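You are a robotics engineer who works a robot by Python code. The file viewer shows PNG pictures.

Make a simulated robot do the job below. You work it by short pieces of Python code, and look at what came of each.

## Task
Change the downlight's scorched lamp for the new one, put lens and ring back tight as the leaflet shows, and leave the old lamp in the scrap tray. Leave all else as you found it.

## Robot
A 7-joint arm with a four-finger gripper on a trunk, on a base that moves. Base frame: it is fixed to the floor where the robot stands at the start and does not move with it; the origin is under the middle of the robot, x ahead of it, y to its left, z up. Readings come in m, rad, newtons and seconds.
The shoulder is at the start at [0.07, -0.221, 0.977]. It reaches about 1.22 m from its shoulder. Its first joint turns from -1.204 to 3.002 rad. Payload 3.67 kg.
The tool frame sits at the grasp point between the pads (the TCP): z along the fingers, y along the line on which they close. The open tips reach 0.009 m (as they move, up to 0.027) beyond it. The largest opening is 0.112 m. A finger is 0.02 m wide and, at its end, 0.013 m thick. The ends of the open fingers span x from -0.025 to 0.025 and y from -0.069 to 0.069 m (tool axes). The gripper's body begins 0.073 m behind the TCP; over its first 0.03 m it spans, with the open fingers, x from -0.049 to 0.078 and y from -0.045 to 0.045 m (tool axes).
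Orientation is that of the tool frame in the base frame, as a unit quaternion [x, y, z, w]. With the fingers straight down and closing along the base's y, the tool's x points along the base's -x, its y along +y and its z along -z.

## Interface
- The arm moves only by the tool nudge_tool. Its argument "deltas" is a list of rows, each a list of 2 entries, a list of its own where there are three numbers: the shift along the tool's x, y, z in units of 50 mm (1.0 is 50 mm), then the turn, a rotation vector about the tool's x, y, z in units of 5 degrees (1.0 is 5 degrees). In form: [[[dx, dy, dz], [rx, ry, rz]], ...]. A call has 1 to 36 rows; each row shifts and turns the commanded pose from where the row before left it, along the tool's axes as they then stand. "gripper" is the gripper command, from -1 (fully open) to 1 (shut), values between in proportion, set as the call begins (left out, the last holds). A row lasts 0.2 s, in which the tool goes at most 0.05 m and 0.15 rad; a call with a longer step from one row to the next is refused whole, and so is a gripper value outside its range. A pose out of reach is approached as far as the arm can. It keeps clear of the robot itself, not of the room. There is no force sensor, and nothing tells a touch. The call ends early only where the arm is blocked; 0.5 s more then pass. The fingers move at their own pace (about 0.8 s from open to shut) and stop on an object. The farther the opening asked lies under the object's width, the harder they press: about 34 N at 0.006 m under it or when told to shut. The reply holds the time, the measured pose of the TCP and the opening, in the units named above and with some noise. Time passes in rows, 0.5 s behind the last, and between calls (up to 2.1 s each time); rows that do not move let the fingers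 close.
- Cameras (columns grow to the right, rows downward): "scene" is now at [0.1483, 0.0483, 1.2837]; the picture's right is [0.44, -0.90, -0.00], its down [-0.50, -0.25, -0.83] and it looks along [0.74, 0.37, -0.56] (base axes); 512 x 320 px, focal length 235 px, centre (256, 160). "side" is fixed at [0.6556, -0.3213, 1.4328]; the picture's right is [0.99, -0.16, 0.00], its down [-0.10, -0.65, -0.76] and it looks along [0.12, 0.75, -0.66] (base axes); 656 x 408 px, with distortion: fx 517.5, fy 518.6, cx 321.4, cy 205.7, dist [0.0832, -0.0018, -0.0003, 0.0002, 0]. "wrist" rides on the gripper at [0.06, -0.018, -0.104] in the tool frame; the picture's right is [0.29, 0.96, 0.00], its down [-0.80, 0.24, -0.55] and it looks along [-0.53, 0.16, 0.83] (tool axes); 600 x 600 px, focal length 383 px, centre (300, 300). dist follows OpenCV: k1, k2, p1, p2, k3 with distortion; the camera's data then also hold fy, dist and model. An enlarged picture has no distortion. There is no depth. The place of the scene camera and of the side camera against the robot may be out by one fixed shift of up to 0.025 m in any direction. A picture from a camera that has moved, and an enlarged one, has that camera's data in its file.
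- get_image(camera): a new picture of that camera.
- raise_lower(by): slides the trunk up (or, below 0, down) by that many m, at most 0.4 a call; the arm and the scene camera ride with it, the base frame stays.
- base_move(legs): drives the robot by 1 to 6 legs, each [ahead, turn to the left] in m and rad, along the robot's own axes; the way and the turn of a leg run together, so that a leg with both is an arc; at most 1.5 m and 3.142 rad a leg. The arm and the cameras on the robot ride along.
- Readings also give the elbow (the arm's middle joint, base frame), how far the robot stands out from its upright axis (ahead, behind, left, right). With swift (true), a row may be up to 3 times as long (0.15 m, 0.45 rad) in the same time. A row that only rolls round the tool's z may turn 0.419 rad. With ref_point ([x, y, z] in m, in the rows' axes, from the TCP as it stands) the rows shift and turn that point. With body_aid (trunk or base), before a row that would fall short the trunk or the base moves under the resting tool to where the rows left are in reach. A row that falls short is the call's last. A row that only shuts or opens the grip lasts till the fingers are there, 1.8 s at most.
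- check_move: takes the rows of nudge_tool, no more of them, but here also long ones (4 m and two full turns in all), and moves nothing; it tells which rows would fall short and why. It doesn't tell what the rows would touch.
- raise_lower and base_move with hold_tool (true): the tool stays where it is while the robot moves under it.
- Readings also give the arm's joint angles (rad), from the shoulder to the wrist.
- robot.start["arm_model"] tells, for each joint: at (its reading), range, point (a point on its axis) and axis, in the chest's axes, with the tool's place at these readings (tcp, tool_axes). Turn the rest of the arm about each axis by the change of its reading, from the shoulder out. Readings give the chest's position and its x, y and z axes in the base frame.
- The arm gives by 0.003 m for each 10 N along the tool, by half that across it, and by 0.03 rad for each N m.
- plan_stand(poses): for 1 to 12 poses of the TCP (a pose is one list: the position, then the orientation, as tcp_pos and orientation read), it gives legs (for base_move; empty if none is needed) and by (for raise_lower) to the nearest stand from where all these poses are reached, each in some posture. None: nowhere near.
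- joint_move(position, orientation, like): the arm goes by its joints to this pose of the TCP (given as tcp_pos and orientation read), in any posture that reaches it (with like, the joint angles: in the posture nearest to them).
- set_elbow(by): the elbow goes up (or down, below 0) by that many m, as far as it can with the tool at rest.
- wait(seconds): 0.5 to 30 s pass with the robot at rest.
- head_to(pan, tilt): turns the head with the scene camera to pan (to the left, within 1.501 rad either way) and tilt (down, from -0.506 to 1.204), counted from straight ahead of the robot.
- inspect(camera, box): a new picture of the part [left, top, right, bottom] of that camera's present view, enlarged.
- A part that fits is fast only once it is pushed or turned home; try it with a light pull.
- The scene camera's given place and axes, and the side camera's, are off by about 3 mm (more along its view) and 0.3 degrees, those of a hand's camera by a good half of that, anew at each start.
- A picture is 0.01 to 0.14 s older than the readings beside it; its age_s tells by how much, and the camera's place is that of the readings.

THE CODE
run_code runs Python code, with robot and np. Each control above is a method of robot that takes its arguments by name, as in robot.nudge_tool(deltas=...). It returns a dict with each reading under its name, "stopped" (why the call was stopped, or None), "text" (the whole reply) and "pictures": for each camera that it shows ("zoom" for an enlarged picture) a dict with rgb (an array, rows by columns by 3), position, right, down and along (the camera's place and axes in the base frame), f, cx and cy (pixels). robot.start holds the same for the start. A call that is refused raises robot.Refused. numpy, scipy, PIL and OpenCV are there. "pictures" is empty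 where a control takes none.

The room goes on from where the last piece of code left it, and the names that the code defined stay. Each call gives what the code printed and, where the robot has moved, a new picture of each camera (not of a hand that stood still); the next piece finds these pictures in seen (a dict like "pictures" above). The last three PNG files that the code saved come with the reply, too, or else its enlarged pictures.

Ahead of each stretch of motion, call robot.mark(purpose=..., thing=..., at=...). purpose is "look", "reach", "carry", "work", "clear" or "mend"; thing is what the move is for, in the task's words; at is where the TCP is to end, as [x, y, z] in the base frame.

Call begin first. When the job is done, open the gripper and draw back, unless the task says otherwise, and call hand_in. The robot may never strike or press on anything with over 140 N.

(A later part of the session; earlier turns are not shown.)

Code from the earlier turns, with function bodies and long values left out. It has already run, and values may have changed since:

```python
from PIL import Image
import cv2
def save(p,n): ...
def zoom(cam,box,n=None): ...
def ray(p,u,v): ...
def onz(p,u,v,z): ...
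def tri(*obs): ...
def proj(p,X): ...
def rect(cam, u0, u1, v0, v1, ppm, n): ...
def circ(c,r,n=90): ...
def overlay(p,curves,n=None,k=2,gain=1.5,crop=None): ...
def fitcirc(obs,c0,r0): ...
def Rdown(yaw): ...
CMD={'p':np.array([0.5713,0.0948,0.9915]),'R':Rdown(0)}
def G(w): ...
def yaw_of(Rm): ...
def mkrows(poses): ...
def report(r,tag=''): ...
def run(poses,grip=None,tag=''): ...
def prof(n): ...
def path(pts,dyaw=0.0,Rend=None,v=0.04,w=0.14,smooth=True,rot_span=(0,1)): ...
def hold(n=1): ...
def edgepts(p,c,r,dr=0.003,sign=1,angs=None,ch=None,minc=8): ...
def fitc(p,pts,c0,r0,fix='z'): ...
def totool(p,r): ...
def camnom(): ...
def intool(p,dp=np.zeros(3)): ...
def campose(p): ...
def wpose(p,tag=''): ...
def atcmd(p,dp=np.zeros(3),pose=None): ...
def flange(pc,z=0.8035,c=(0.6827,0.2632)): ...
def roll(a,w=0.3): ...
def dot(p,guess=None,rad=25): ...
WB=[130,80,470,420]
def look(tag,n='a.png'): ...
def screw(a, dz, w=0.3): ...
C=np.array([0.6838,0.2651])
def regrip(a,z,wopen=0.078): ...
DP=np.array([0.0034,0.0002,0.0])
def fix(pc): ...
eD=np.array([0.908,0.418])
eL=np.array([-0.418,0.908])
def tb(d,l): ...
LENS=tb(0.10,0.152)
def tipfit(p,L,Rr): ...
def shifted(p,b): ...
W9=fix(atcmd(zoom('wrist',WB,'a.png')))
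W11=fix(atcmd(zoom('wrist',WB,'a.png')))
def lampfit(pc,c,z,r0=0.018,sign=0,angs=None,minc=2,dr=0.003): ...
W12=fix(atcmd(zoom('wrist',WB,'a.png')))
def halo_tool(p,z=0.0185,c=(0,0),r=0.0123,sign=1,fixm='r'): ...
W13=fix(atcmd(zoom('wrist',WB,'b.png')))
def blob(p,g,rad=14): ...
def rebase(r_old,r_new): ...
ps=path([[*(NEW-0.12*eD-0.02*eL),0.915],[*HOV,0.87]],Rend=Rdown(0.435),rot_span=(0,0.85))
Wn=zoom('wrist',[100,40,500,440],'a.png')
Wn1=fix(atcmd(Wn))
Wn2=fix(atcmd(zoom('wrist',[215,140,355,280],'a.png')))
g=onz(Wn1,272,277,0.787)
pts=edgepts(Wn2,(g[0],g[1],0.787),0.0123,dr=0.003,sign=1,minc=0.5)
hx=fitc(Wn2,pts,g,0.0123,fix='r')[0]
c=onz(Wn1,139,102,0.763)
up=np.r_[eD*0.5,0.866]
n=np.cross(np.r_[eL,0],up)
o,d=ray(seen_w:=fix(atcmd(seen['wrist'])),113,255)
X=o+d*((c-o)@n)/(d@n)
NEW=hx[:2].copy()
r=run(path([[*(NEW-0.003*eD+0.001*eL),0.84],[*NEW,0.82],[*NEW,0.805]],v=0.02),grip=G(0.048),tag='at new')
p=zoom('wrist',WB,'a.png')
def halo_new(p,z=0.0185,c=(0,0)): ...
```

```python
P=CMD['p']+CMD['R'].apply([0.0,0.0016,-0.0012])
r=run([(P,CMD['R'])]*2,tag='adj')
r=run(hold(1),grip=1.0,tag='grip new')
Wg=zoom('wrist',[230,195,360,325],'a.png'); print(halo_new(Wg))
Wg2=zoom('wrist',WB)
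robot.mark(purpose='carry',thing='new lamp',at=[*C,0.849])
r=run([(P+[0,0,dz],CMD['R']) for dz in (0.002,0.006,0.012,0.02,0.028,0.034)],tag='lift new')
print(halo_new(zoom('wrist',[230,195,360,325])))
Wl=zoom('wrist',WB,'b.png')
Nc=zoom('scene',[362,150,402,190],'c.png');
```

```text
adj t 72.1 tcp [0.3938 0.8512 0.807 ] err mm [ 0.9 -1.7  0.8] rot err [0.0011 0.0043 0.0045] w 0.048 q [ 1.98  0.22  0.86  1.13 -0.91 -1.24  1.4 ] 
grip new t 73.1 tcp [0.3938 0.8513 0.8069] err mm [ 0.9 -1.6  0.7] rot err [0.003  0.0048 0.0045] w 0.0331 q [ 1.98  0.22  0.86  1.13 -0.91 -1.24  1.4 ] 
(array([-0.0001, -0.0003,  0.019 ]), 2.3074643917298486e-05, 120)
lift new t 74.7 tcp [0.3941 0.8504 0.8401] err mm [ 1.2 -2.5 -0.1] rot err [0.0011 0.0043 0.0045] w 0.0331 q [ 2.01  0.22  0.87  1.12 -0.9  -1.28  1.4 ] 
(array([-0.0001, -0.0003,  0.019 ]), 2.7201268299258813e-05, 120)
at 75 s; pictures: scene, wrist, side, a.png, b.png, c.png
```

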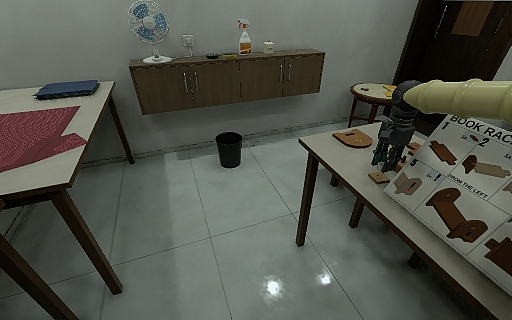

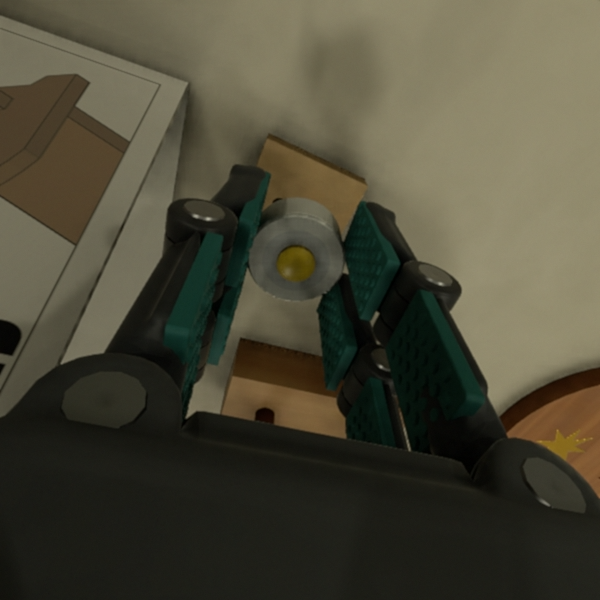

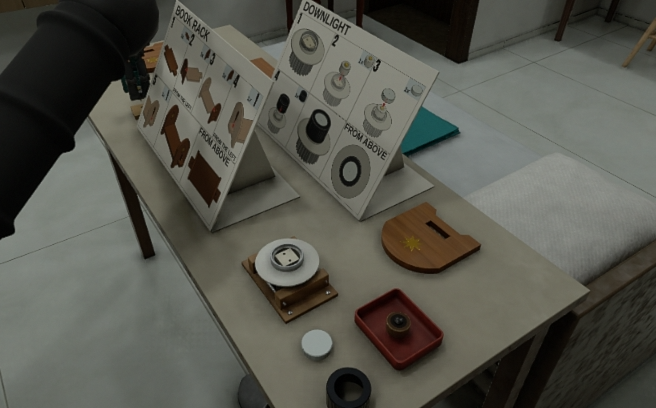

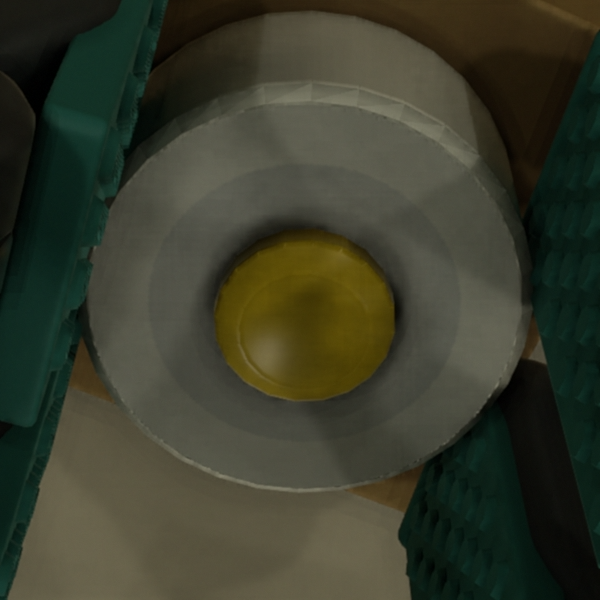

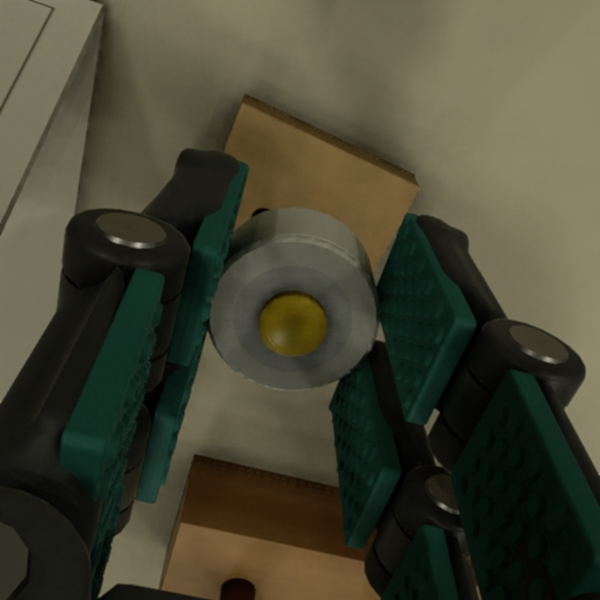

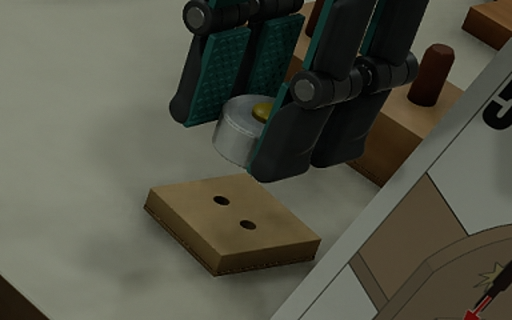

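```python
Wlc=fix(atcmd(Wl))
def lineyaw(a,b): d=a-b; y=np.arctan2(-d[0],d[1]); return (y+np.pi/2)%np.pi-np.pi/2
print('block front edge (wrist)',lineyaw(onz(Wlc,244,101,0.7685),onz(Wlc,419,184,0.7685)))
h1,_=blob(Nc,(221,200),12);h2,_=blob(Nc,(248,225),12)
a=onz(Nc,*h1,0.7705);b=onz(Nc,*h2,0.7705); print('block holes',lineyaw(a,b),np.linalg.norm(a-b),'edge',lineyaw(onz(Nc,149,188,0.7705),onz(Nc,221,256,0.7705)))
ps=path([[0.345,0.832,0.865],[0.235,0.745,0.99],[0.15,0.635,1.10]],dyaw=1.32,rot_span=(0.15,1),v=0.042)
print(len(ps),robot.check_move(deltas=mkrows(ps))['text'])
r=run(ps,tag='carry'); print(r['elbow'])
sp=robot.get_image(camera='scene')['pictures']['scene']; uv=proj(sp,CMD['p']-[0,0,0.035])[0]; print(uv)
Pn=zoom('scene',[int(uv[0])-24,int(uv[1])-18,int(uv[0])+24,int(uv[1])+14],'a.png')
```

```text
block front edge (wrist) 0.30334321293837885
block holes 0.3015735005050899 0.01800173789500428 edge 0.3137601847018956
14 every row is in reach
carry t 78.0 tcp [0.1515 0.6328 1.0996] err mm [ 1.5 -2.2 -0.4] rot err [-0.0015  0.0013  0.0012] w 0.0331 q [ 2.32  0.3   1.3   1.63 -0.86 -1.53  0.64] 
[0.4849, 0.2899, 1.3166]
[336.7364 123.8176]
at 78 s; pictures: scene, wrist, side, a.png
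```

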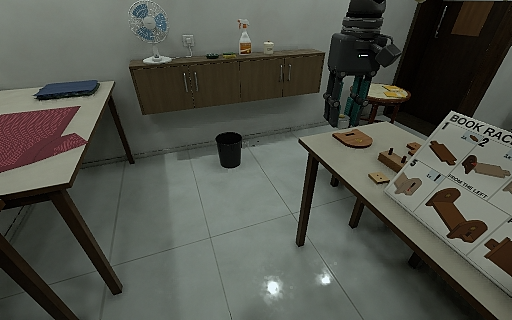

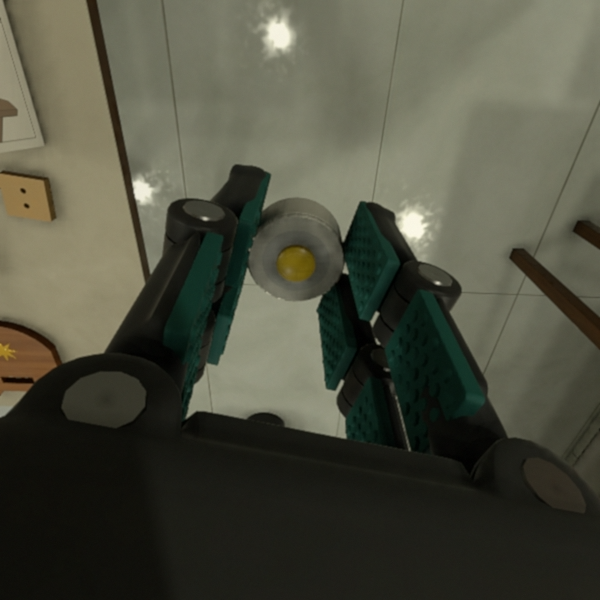

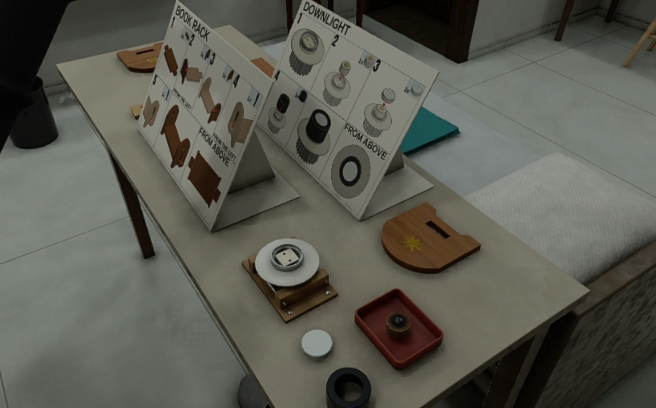

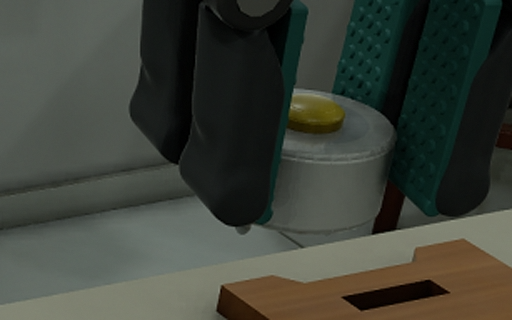

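```python
print(halo_new(zoom('wrist',[230,195,360,325])))
Lp=CMD['p']+CMD['R'].apply([-0.0001,-0.0003,0.019])
g=np.clip(Pn['rgb']*2.0,0,255).astype(np.uint8); Image.fromarray(cv2.resize(g[70:270,180:420],None,fx=4,fy=4,interpolation=cv2.INTER_CUBIC)).save('a.png')
# align the camera on the LED's top
o,d=ray(Pn,310,106); X=Lp+[0,0,0.0035]; b=(X-o)-d*((X-o)@d); print(b); Pc=shifted(Pn,b)
yw=yaw_of(CMD['R'])-0.13; e=np.array([-np.sin(yw),np.cos(yw),0])
pins=[np.array([Lp+s*0.009*e-[0,0,0.018+l] for l in np.linspace(0,0.01,11)]) for s in (1,-1)]
overlay(Pc,[circ(Lp-[0,0,0.001],0.018),circ(Lp-[0,0,0.0175],0.018),*pins,circ(Lp+[0,0,0.003],0.007)],'b.png',k=4,gain=2,crop=(180,70,420,270));
```

```text
(array([-0.0001, -0.0003,  0.019 ]), 2.8251761958760814e-05, 120)
[-0.0054  0.0015 -0.0003]
at 78 s; pictures: a.png, b.png
```

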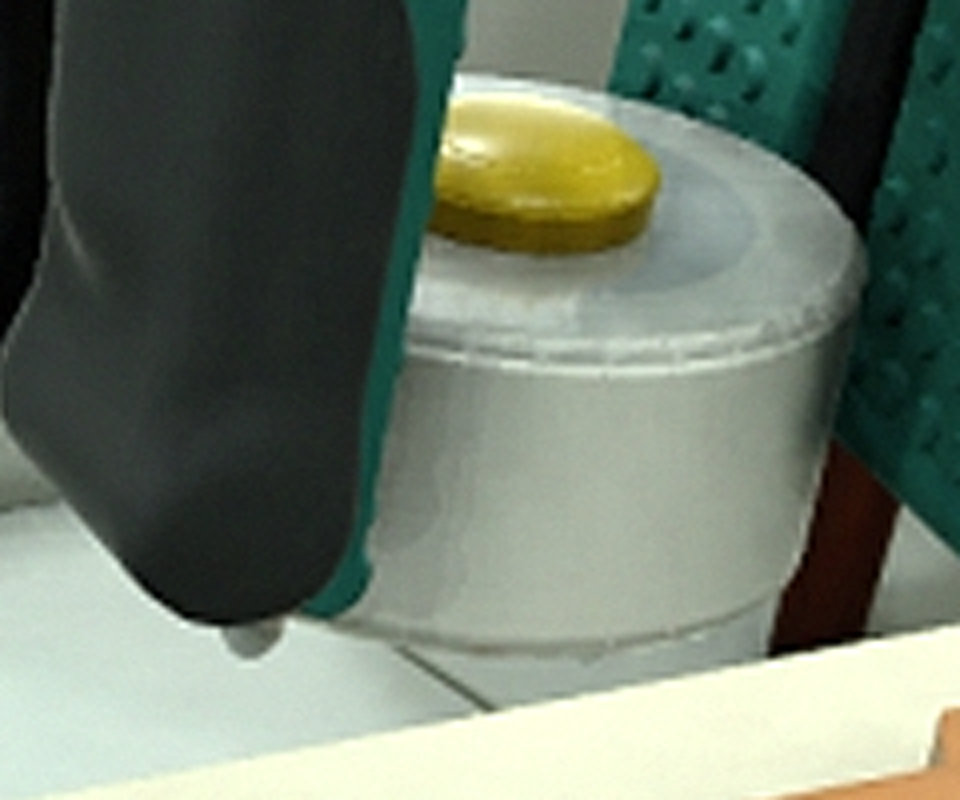

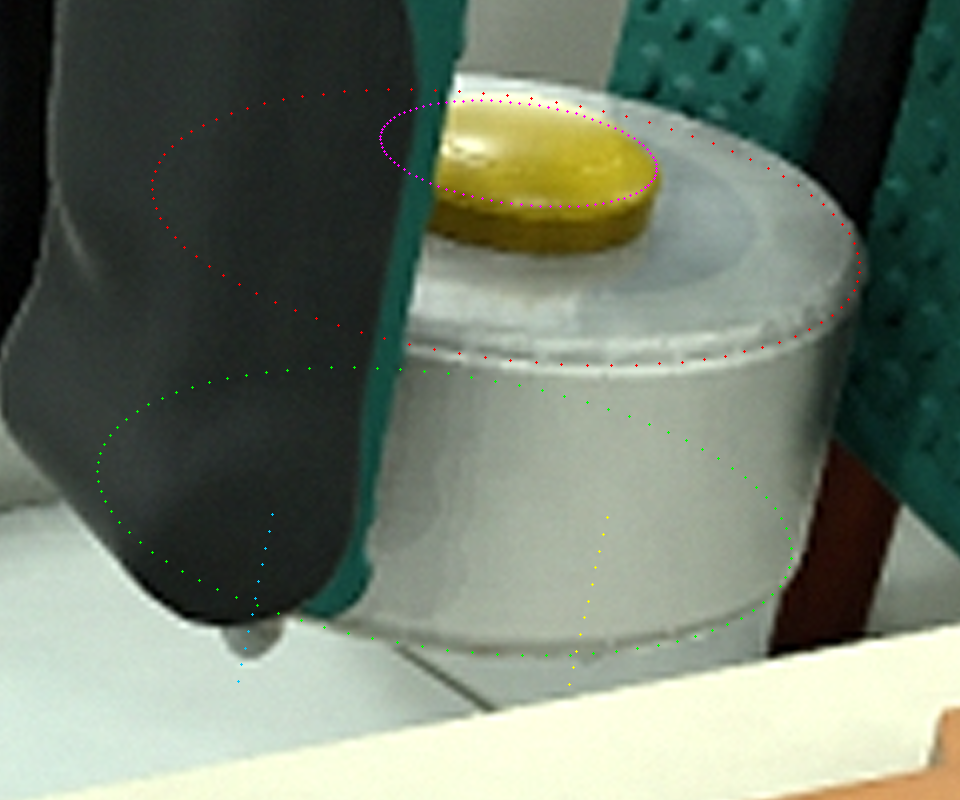

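```python
r0=r
r=robot.base_move(legs=[[0.0,-1.19]]); rebase(r0,r); print(r['text'])
print(yaw_of(CMD['R']))
Hs=zoom('side',[262,238,312,278],'c.png')
```

```text
rebased t 81.4 tcp [0.6442 0.0938 1.0997] err mm [-1.2 -3.7 -0.3] rot err [ 0.0019  0.0006 -0.001 ] w 0.0331 q [ 2.32  0.3   1.3   1.63 -0.86 -1.53  0.64] 
clock: 81.4
tcp_pos: [0.6442, 0.0938, 1.0997]
orientation: [-0.278, 0.961, 0.001, 0.0]
width: 0.0331
joint angles: [2.323, 0.305, 1.295, 1.628, -0.86, -1.531, 0.639]
elbow: [0.4466, -0.3443, 1.3164]
trunk travel left (down, up): [-0.425, 0.415]
robot x, y, heading: [0.0023, -0.0001, -0.004]
stands out: [0.698, 0.28, 0.3, 0.427]
chest position: [0.0009, 0.0003, 0.9783]
chest axes: [[1.0, -0.003, -0.0002], [0.003, 1.0, -0.0001], [0.0002, 0.0001, 1.0]]
head pan, tilt: [0.459, 0.59]
0.5641796944347103
at 81 s; pictures: scene, wrist, side, c.png
```

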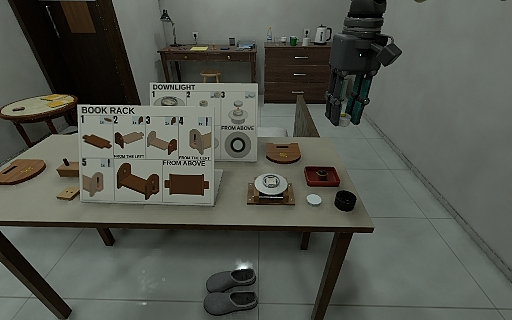

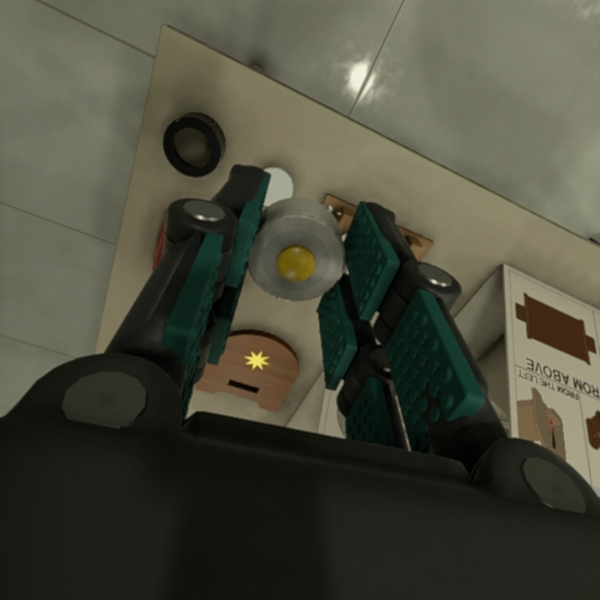

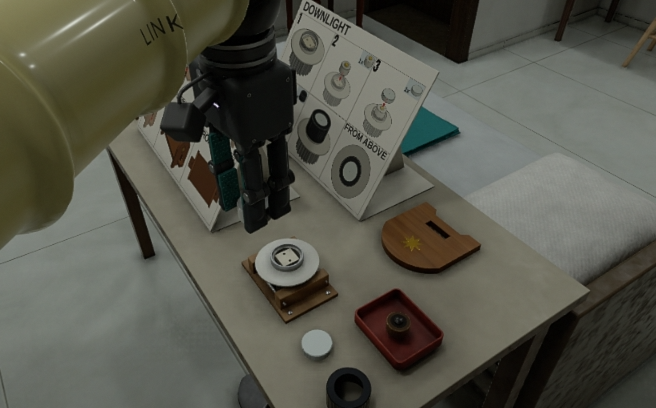

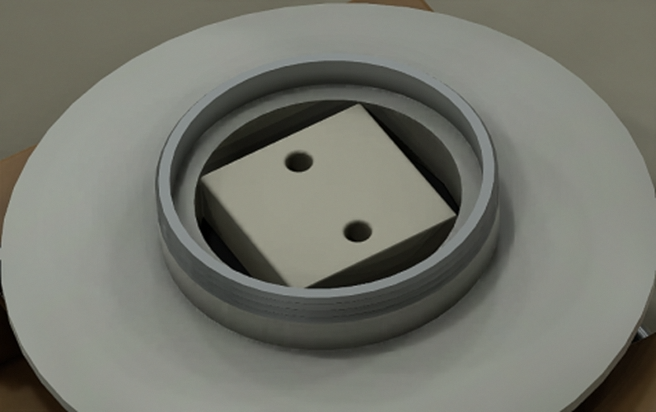

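```python
h1,_=blob(Hs,(299,161),20);h2,_=blob(Hs,(357,231),20); a=onz(Hs,*h1,0.813);b=onz(Hs,*h2,0.813); print('holes by side cam',lineyaw(a,b),np.linalg.norm(a-b))
print('socket edges, side',lineyaw(onz(Hs,359,102,0.813),onz(Hs,456,214,0.813)))
print('socket edge, wrist before',lineyaw(onz(W13,256,175,0.812),onz(W13,366,206,0.812)))
CMD['p']=np.array([0.6442,0.0945,1.0997])
ps=path([[0.675,0.225,0.96],[*(C+[0.0003,0.0005]),0.895],[*(C+[0.0003,0.0005]),0.868]],Rend=Rdown(0.567),v=0.042)
r=run(ps,tag='hover socket')
def housing(p,zf):
    # flange and collar in the tool frame; zf: rough depth of the flange
    t=intool(p,DP); c=(0,0)
    for dr in (0.005,0.0015):
        pts=edgepts(t,(*c,zf),0.0522,dr=dr,sign=-1,minc=2.5); f=fitc(t,pts,(*c,zf),0.0522,fix='r'); c=f[0][:2]; zf=f[0][2]
    return f
Wh=zoom('wrist',WB,'a.png'); print(housing(Wh,0.064))
print('ref: old lamp gripped',housing(W12,0.045),'pulled',housing(W13,0.071),'open',housing(W11,0.045),halo_tool(W11))
Wh2=zoom('wrist',[230,140,380,290],'b.png')
zoom('scene',[252,160,292,195],'c.png');
```

```text
holes by side cam 0.43026382520906736 0.01823083983362297
socket edges, side 0.4302310055223888
socket edge, wrist before 0.4509028843926446
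hover socket t 83.8 tcp [0.6838 0.2658 0.8691] err mm [-0.3  0.2  1.1] rot err [ 0.0033  0.003  -0.0038] w 0.0331 q [ 2.08 -0.03  1.17  1.47 -0.99 -1.26  0.74] 
(array([ 0.0003, -0.0019,  0.064 ]), 4.909728776578137e-05, 79)
ref: old lamp gripped (array([-0.0001, -0.0005,  0.045 ]), 4.16893661110522e-05, 80) pulled (array([-0.0006,  0.0003,  0.071 ]), 3.693038129493065e-05, 75) open (array([-0.0006, -0.001 ,  0.0446]), 3.9495957944044036e-05, 75) (array([-0.001 , -0.0009,  0.0179]), 3.144161369813582e-05, 120)
at 84 s; pictures: scene, wrist, side, a.png, b.png, c.png
```

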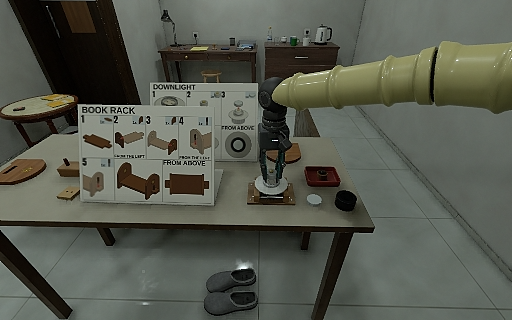

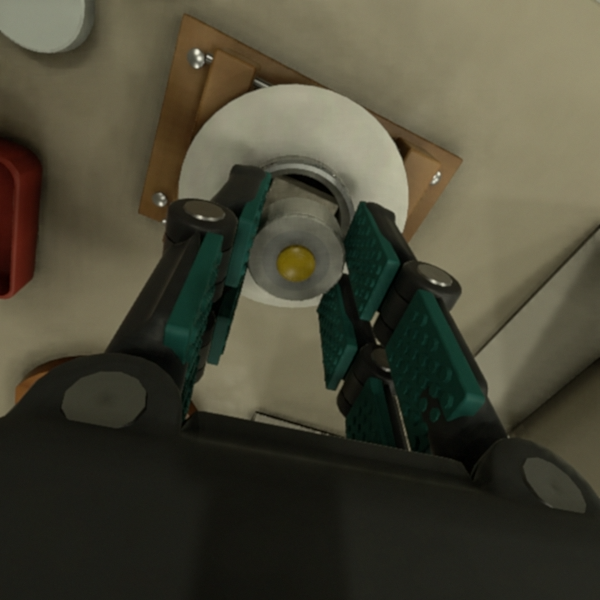

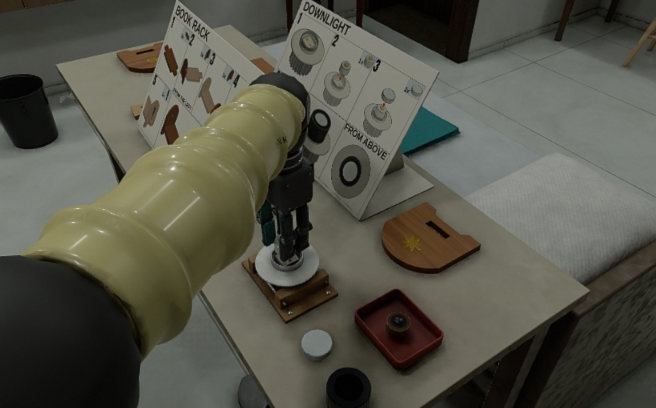

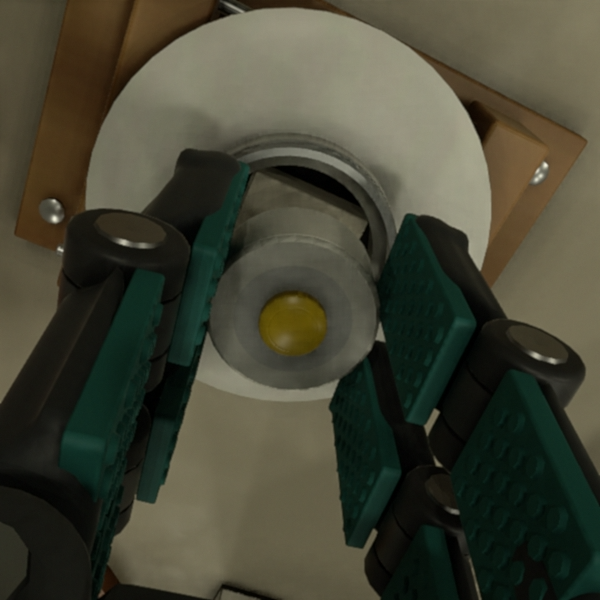

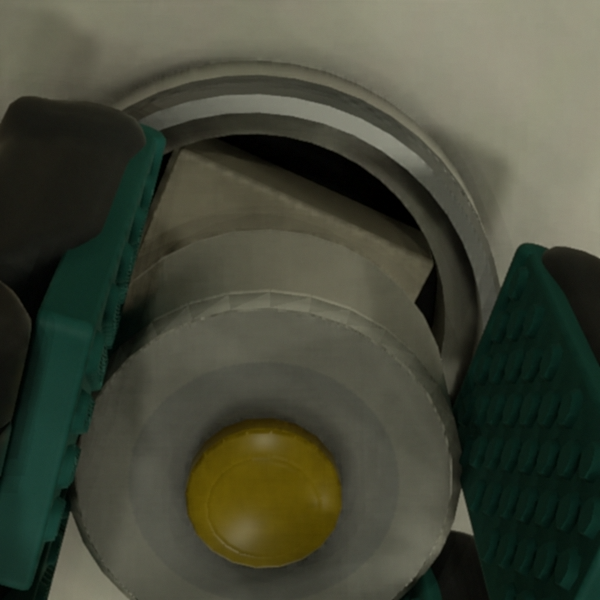

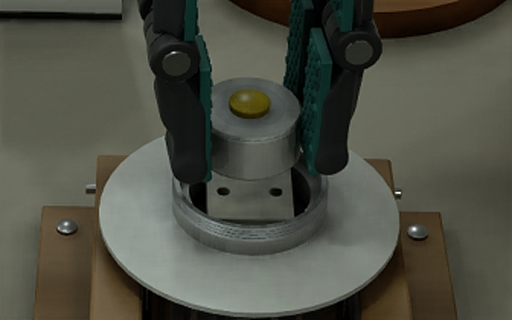

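```python
Whc=fix(atcmd(Wh2)); print('socket edge yaw',lineyaw(onz(Whc,182,149,0.812),onz(Whc,433,262,0.812)))
sw=fix(atcmd(seen['wrist'])); print('plate yaw',lineyaw(onz(sw,184,15,0.765),onz(sw,463,159,0.765)))
TGT=np.array([0.0003,-0.00045,0.0458])
P=CMD['p']+CMD['R'].apply([0,-0.00145,0.0075])
r=run(path([P],v=0.004),tag='pre')
Wh=zoom('wrist',WB,'a.png'); f=housing(Wh,0.0565); print(f,f[0]-TGT)
zoom('scene',[254,165,290,195],'c.png');
```

```text
socket edge yaw 0.4357529935837312
plate yaw 0.44177124972206716
pre t 84.6 tcp [0.6849 0.2635 0.8605] err mm [ 0.  -0.9  0. ] rot err [ 0.0033  0.003  -0.0038] w 0.0331 q [ 2.07 -0.03  1.17  1.47 -1.   -1.26  0.74] 
(array([0.0006, 0.0003, 0.0568]), 4.508251289513793e-05, 85) [0.0003 0.0008 0.011 ]
at 85 s; pictures: scene, wrist, side, a.png, c.png
```

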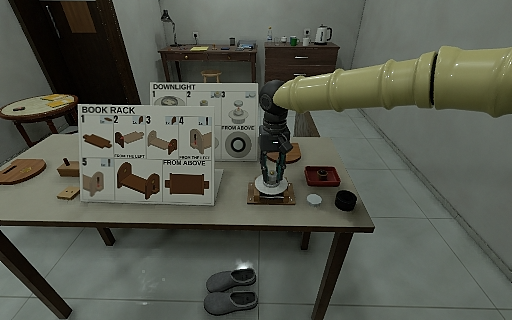

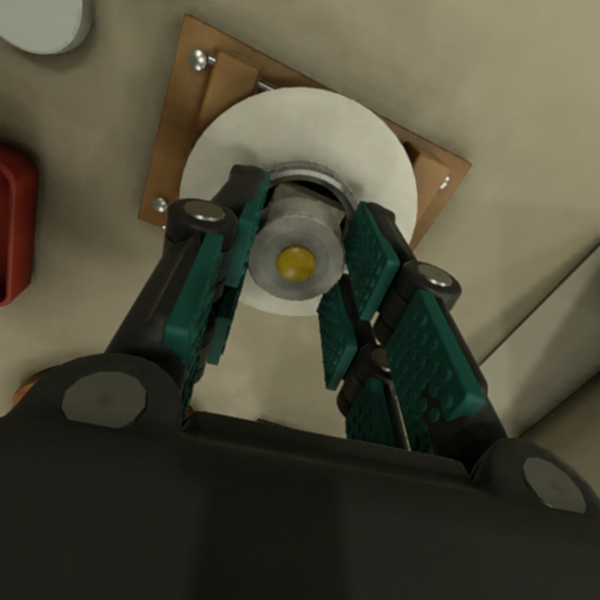

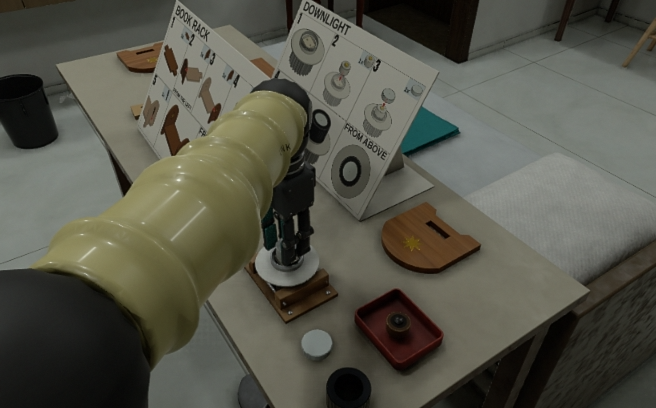

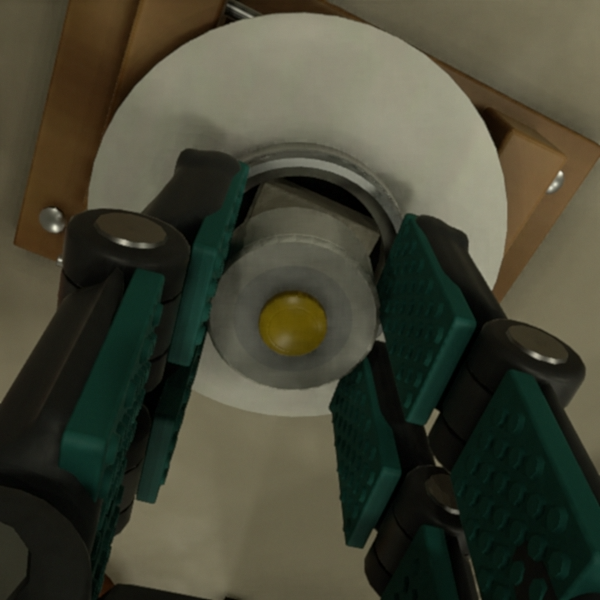

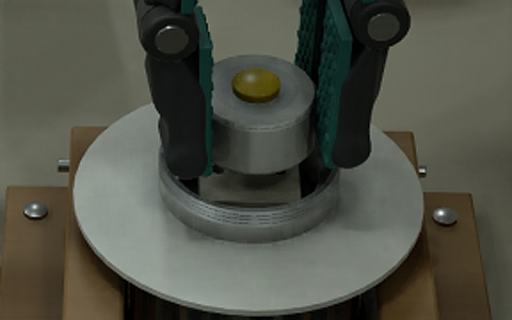

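```python
robot.mark(purpose='work',thing='new lamp',at=[*C,0.847])
P=CMD['p']+CMD['R'].apply([0.0003,0.0007,0.002])
r=run([(P,CMD['R'])],tag='pre2')
Wh=zoom('wrist',WB,'a.png'); f=housing(Wh,0.055); print(f,f[0]-TGT)
```

```text
pre2 t 85.0 tcp [0.6842 0.2649 0.8593] err mm [-0.   0.1  0.8] rot err [ 0.0038  0.0011 -0.0038] w 0.0331 q [ 2.07 -0.03  1.17  1.48 -1.01 -1.25  0.74] 
(array([ 0.0001, -0.0003,  0.055 ]), 5.413140080097467e-05, 83) [-0.0002  0.0001  0.0092]
at 85 s; pictures: scene, wrist, side, a.png
```

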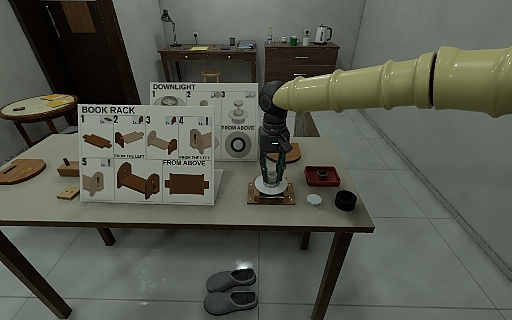

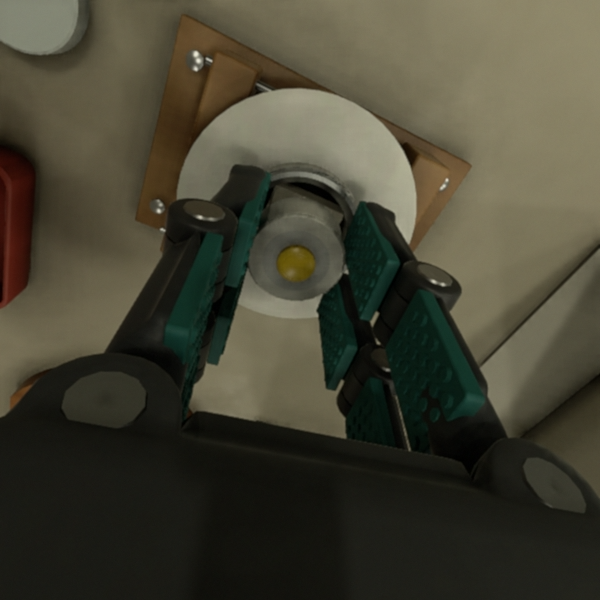

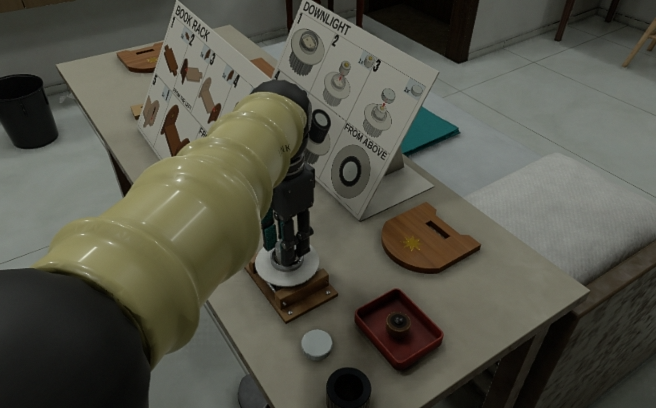

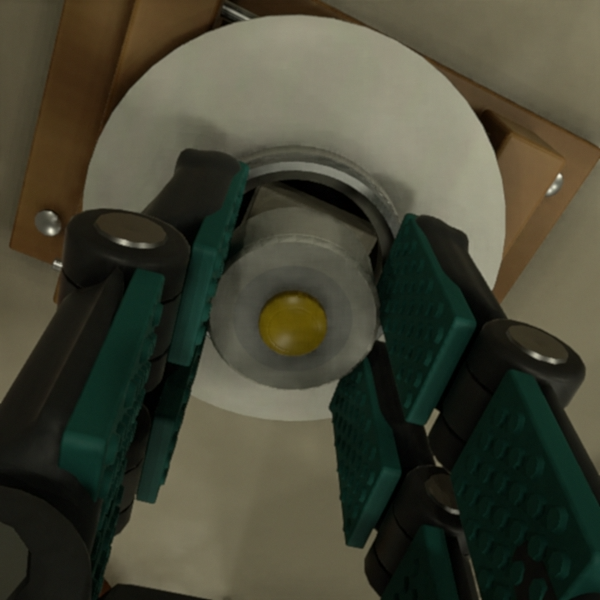

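```python
P=CMD['p'].copy()
r=run([(P-[0,0,dz],CMD['R']) for dz in (0.0015,0.003,0.005,0.007,0.0092)],tag='insert')
def state(n='a.png',zf=0.046):
    Wh=zoom('wrist',WB,n); f=housing(Wh,zf); h=halo_new(zoom('wrist',[230,195,360,325])); print('flange',f,'halo',h,'rel-seated mm',np.round((f[0]-h[0]-[0.0004,-0.00015,0.0268])*1000,2))
state()
zoom('scene',[254,165,290,195],'c.png');
```

```text
insert t 86.3 tcp [0.6837 0.2635 0.8494] err mm [-0.5 -1.3  0.1] rot err [ 0.0033  0.003  -0.0038] w 0.0331 q [ 2.06 -0.03  1.16  1.48 -1.01 -1.24  0.74] 
flange (array([ 0.0002, -0.0001,  0.0457]), 5.0427965858659135e-05, 84) halo (array([-0.0001, -0.0003,  0.019 ]), 2.1040556771425786e-05, 118) rel-seated mm [-0.1   0.28 -0.14]
at 86 s; pictures: scene, wrist, side, a.png, c.png
```

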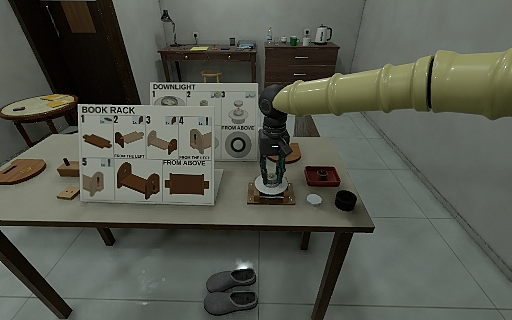

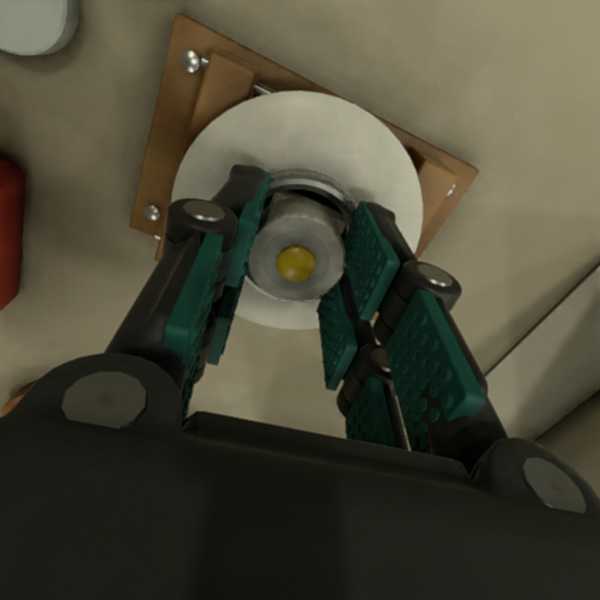

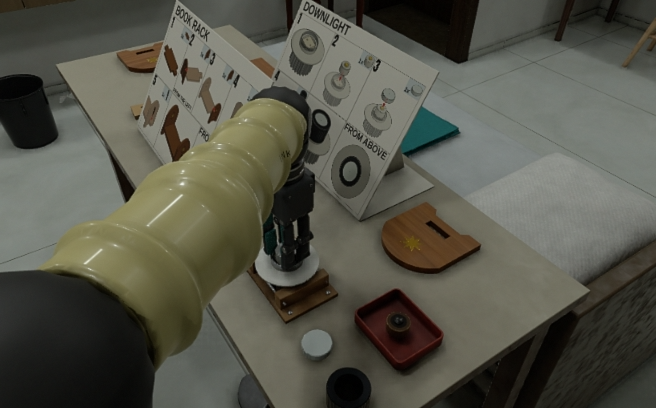

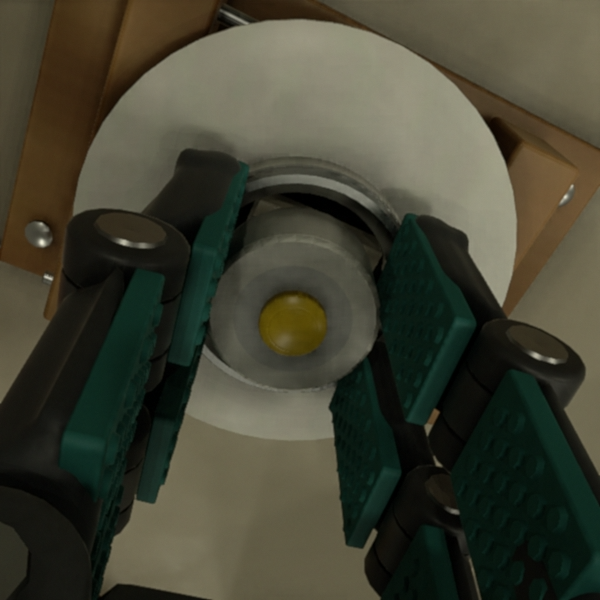

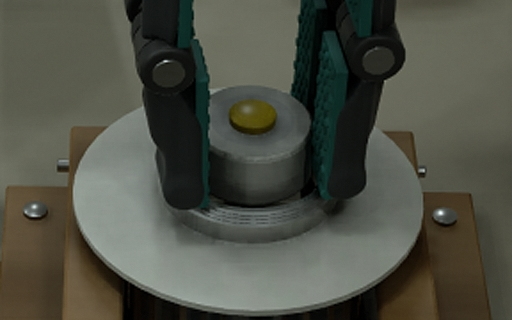

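```python
PS=CMD['p'].copy()
r=run([(PS-[0,0,dz],CMD['R']) for dz in (0.002,0.004,0.005,0.005)],tag='press')
state()
```

```text
press t 87.2 tcp [0.6835 0.2638 0.8495] err mm [-0.7 -1.   5.2] rot err [ 0.0052  0.0036 -0.0038] w 0.0331 q [ 2.06 -0.03  1.16  1.48 -1.01 -1.24  0.74] 
flange (array([ 0.0002, -0.0005,  0.0459]), 4.7734265938292886e-05, 85) halo (array([-0.0001, -0.0003,  0.019 ]), 2.3589164274050167e-05, 120) rel-seated mm [-0.02 -0.12  0.02]
at 87 s; pictures: scene, wrist, side, a.png
```

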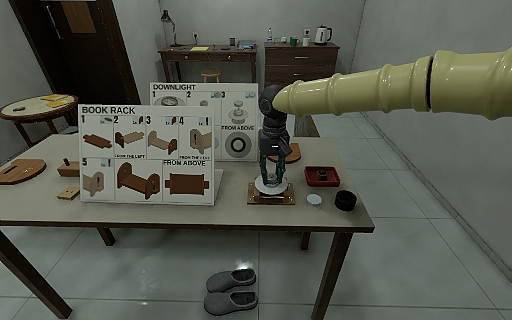

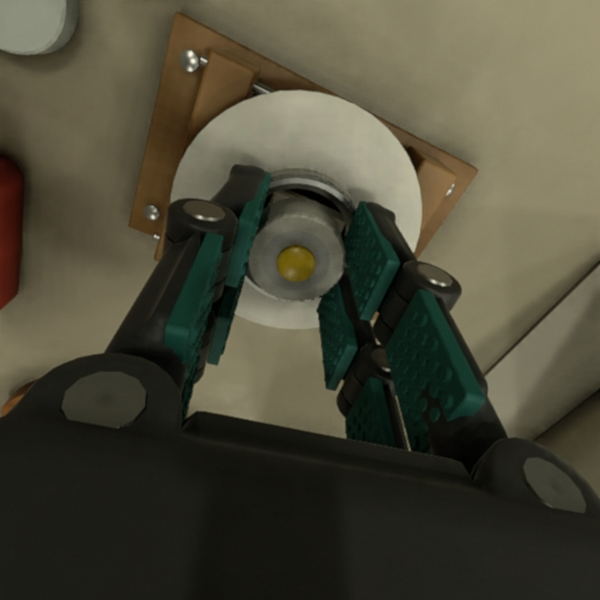

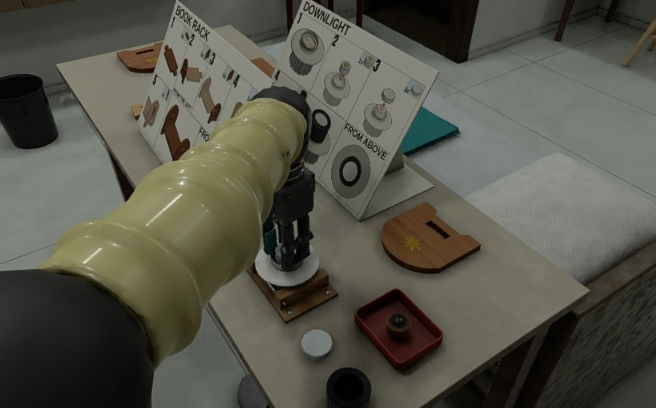

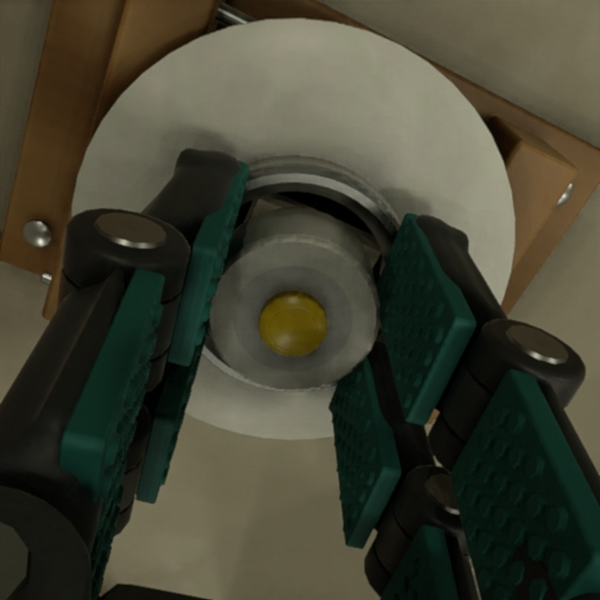

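```python
r=run([(PS+[0,0,dz],CMD['R']) for dz in (-0.002,0.0005,0.0015)],tag='light pull')
state()
```

```text
light pull t 88.0 tcp [0.6835 0.2638 0.8495] err mm [-0.7 -1.  -1.3] rot err [ 0.0052  0.0036 -0.0038] w 0.0331 q [ 2.06 -0.03  1.16  1.48 -1.   -1.24  0.74] 
flange (array([ 0.0002, -0.0005,  0.0458]), 4.845762296781103e-05, 86) halo (array([-0.0001, -0.0003,  0.019 ]), 2.5789880338934583e-05, 116) rel-seated mm [-0.03 -0.1  -0.04]
at 88 s; pictures: scene, wrist, side, a.png
```

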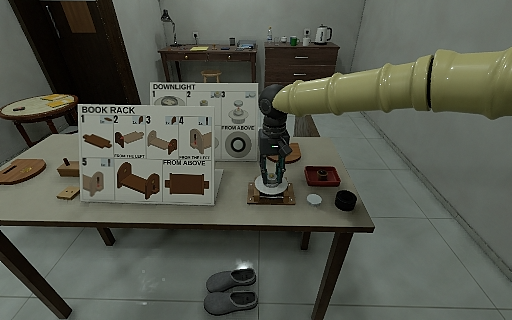

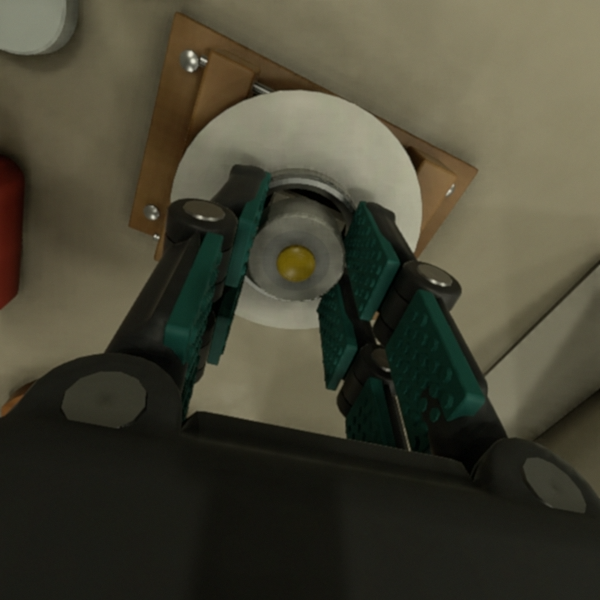

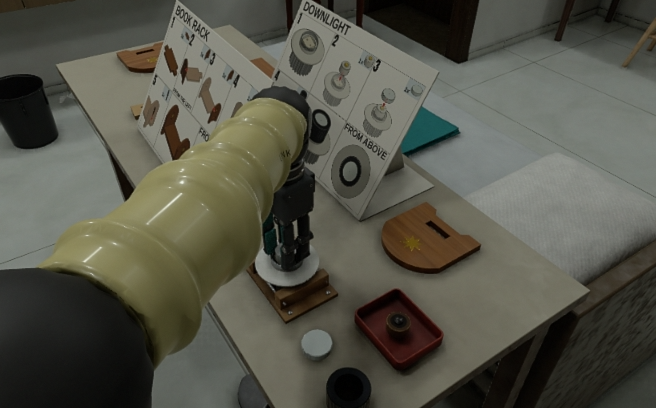

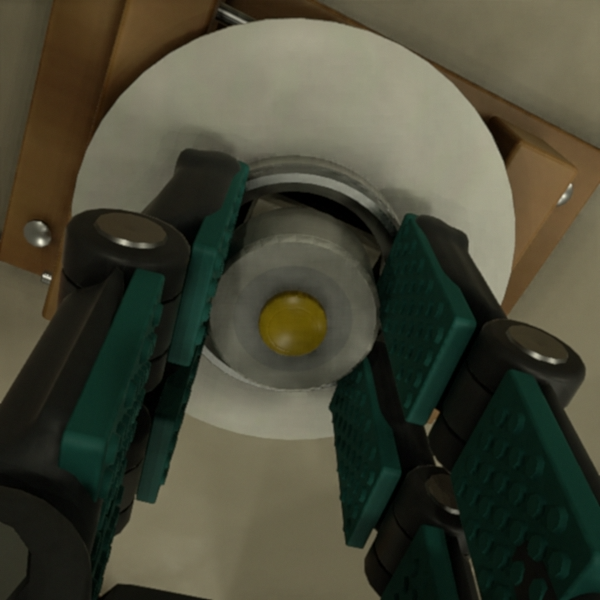

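```python
robot.mark(purpose='clear',thing='new lamp',at=[*C,0.875])
r=run([(PS,CMD['R'])]*2,grip=G(0.06),tag='release')
robot.mark(purpose='reach',thing='lens',at=[*LENS,0.789])
LP=LENS+[-0.0003,-0.0005]
ps=path([[*PS[:2],0.875],[*(C*0.6+LP*0.4),0.885],[*(C*0.12+LP*0.88),0.86],[*LP,0.82],[*LP,0.7895]],Rend=Rdown(0.435),v=0.035)
r=run(ps,tag='at lens')
def lens_tool(p,z=0.0172):
    t=intool(p,DP); d=dot(p,(293,325),45); x=onz(t,*d,z); return d,x
p=zoom('wrist',WB,'a.png'); print(lens_tool(p))
t=intool(p,DP); x=lens_tool(p)[1]
pts=edgepts(t,(x[0],x[1],0.0185),0.023,dr=0.002,sign=0,minc=1.5,angs=np.radians(np.arange(100,260,3))); print(fitc(t,pts,(x[0],x[1],0.0185),0.023,fix='r'))
t=intool(W9,DP); x=lens_tool(W9)[1]; print('ref',x)
pts=edgepts(t,(x[0],x[1],0.0185),0.023,dr=0.002,sign=0,minc=1.5,angs=np.radians(np.arange(100,260,3))); print(fitc(t,pts,(x[0],x[1],0.0185),0.023,fix='r'))
zoom('scene',[250,162,294,196],'c.png');zoom('scene',[290,175,360,225],'b.png');
```

```text
release t 88.6 tcp [0.6838 0.2636 0.8494] err mm [-0.4 -1.2  0.1] rot err [ 0.0033  0.003  -0.0038] w 0.06 q [ 2.06 -0.03  1.16  1.48 -1.   -1.24  0.74] 
at lens t 90.9 tcp [0.7115 0.1296 0.7909] err mm [-0.5  0.3  1.4] rot err [0.0039 0.0009 0.0045] w 0.06 q [ 2.04  0.18  1.05  1.65 -1.1  -1.14  0.81] 
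(array([291.1218, 314.9271]), array([ 0.0021, -0.0013,  0.0172]))
(array([-0.003 ,  0.0001,  0.0264]), 7.657330055884336e-05, 54)
ref [-0.0002 -0.0005  0.0172]
(array([-0.002 ,  0.    ,  0.0208]), 5.333031123872303e-05, 52)
at 91 s; pictures: scene, wrist, side, a.png, c.png, b.png
```

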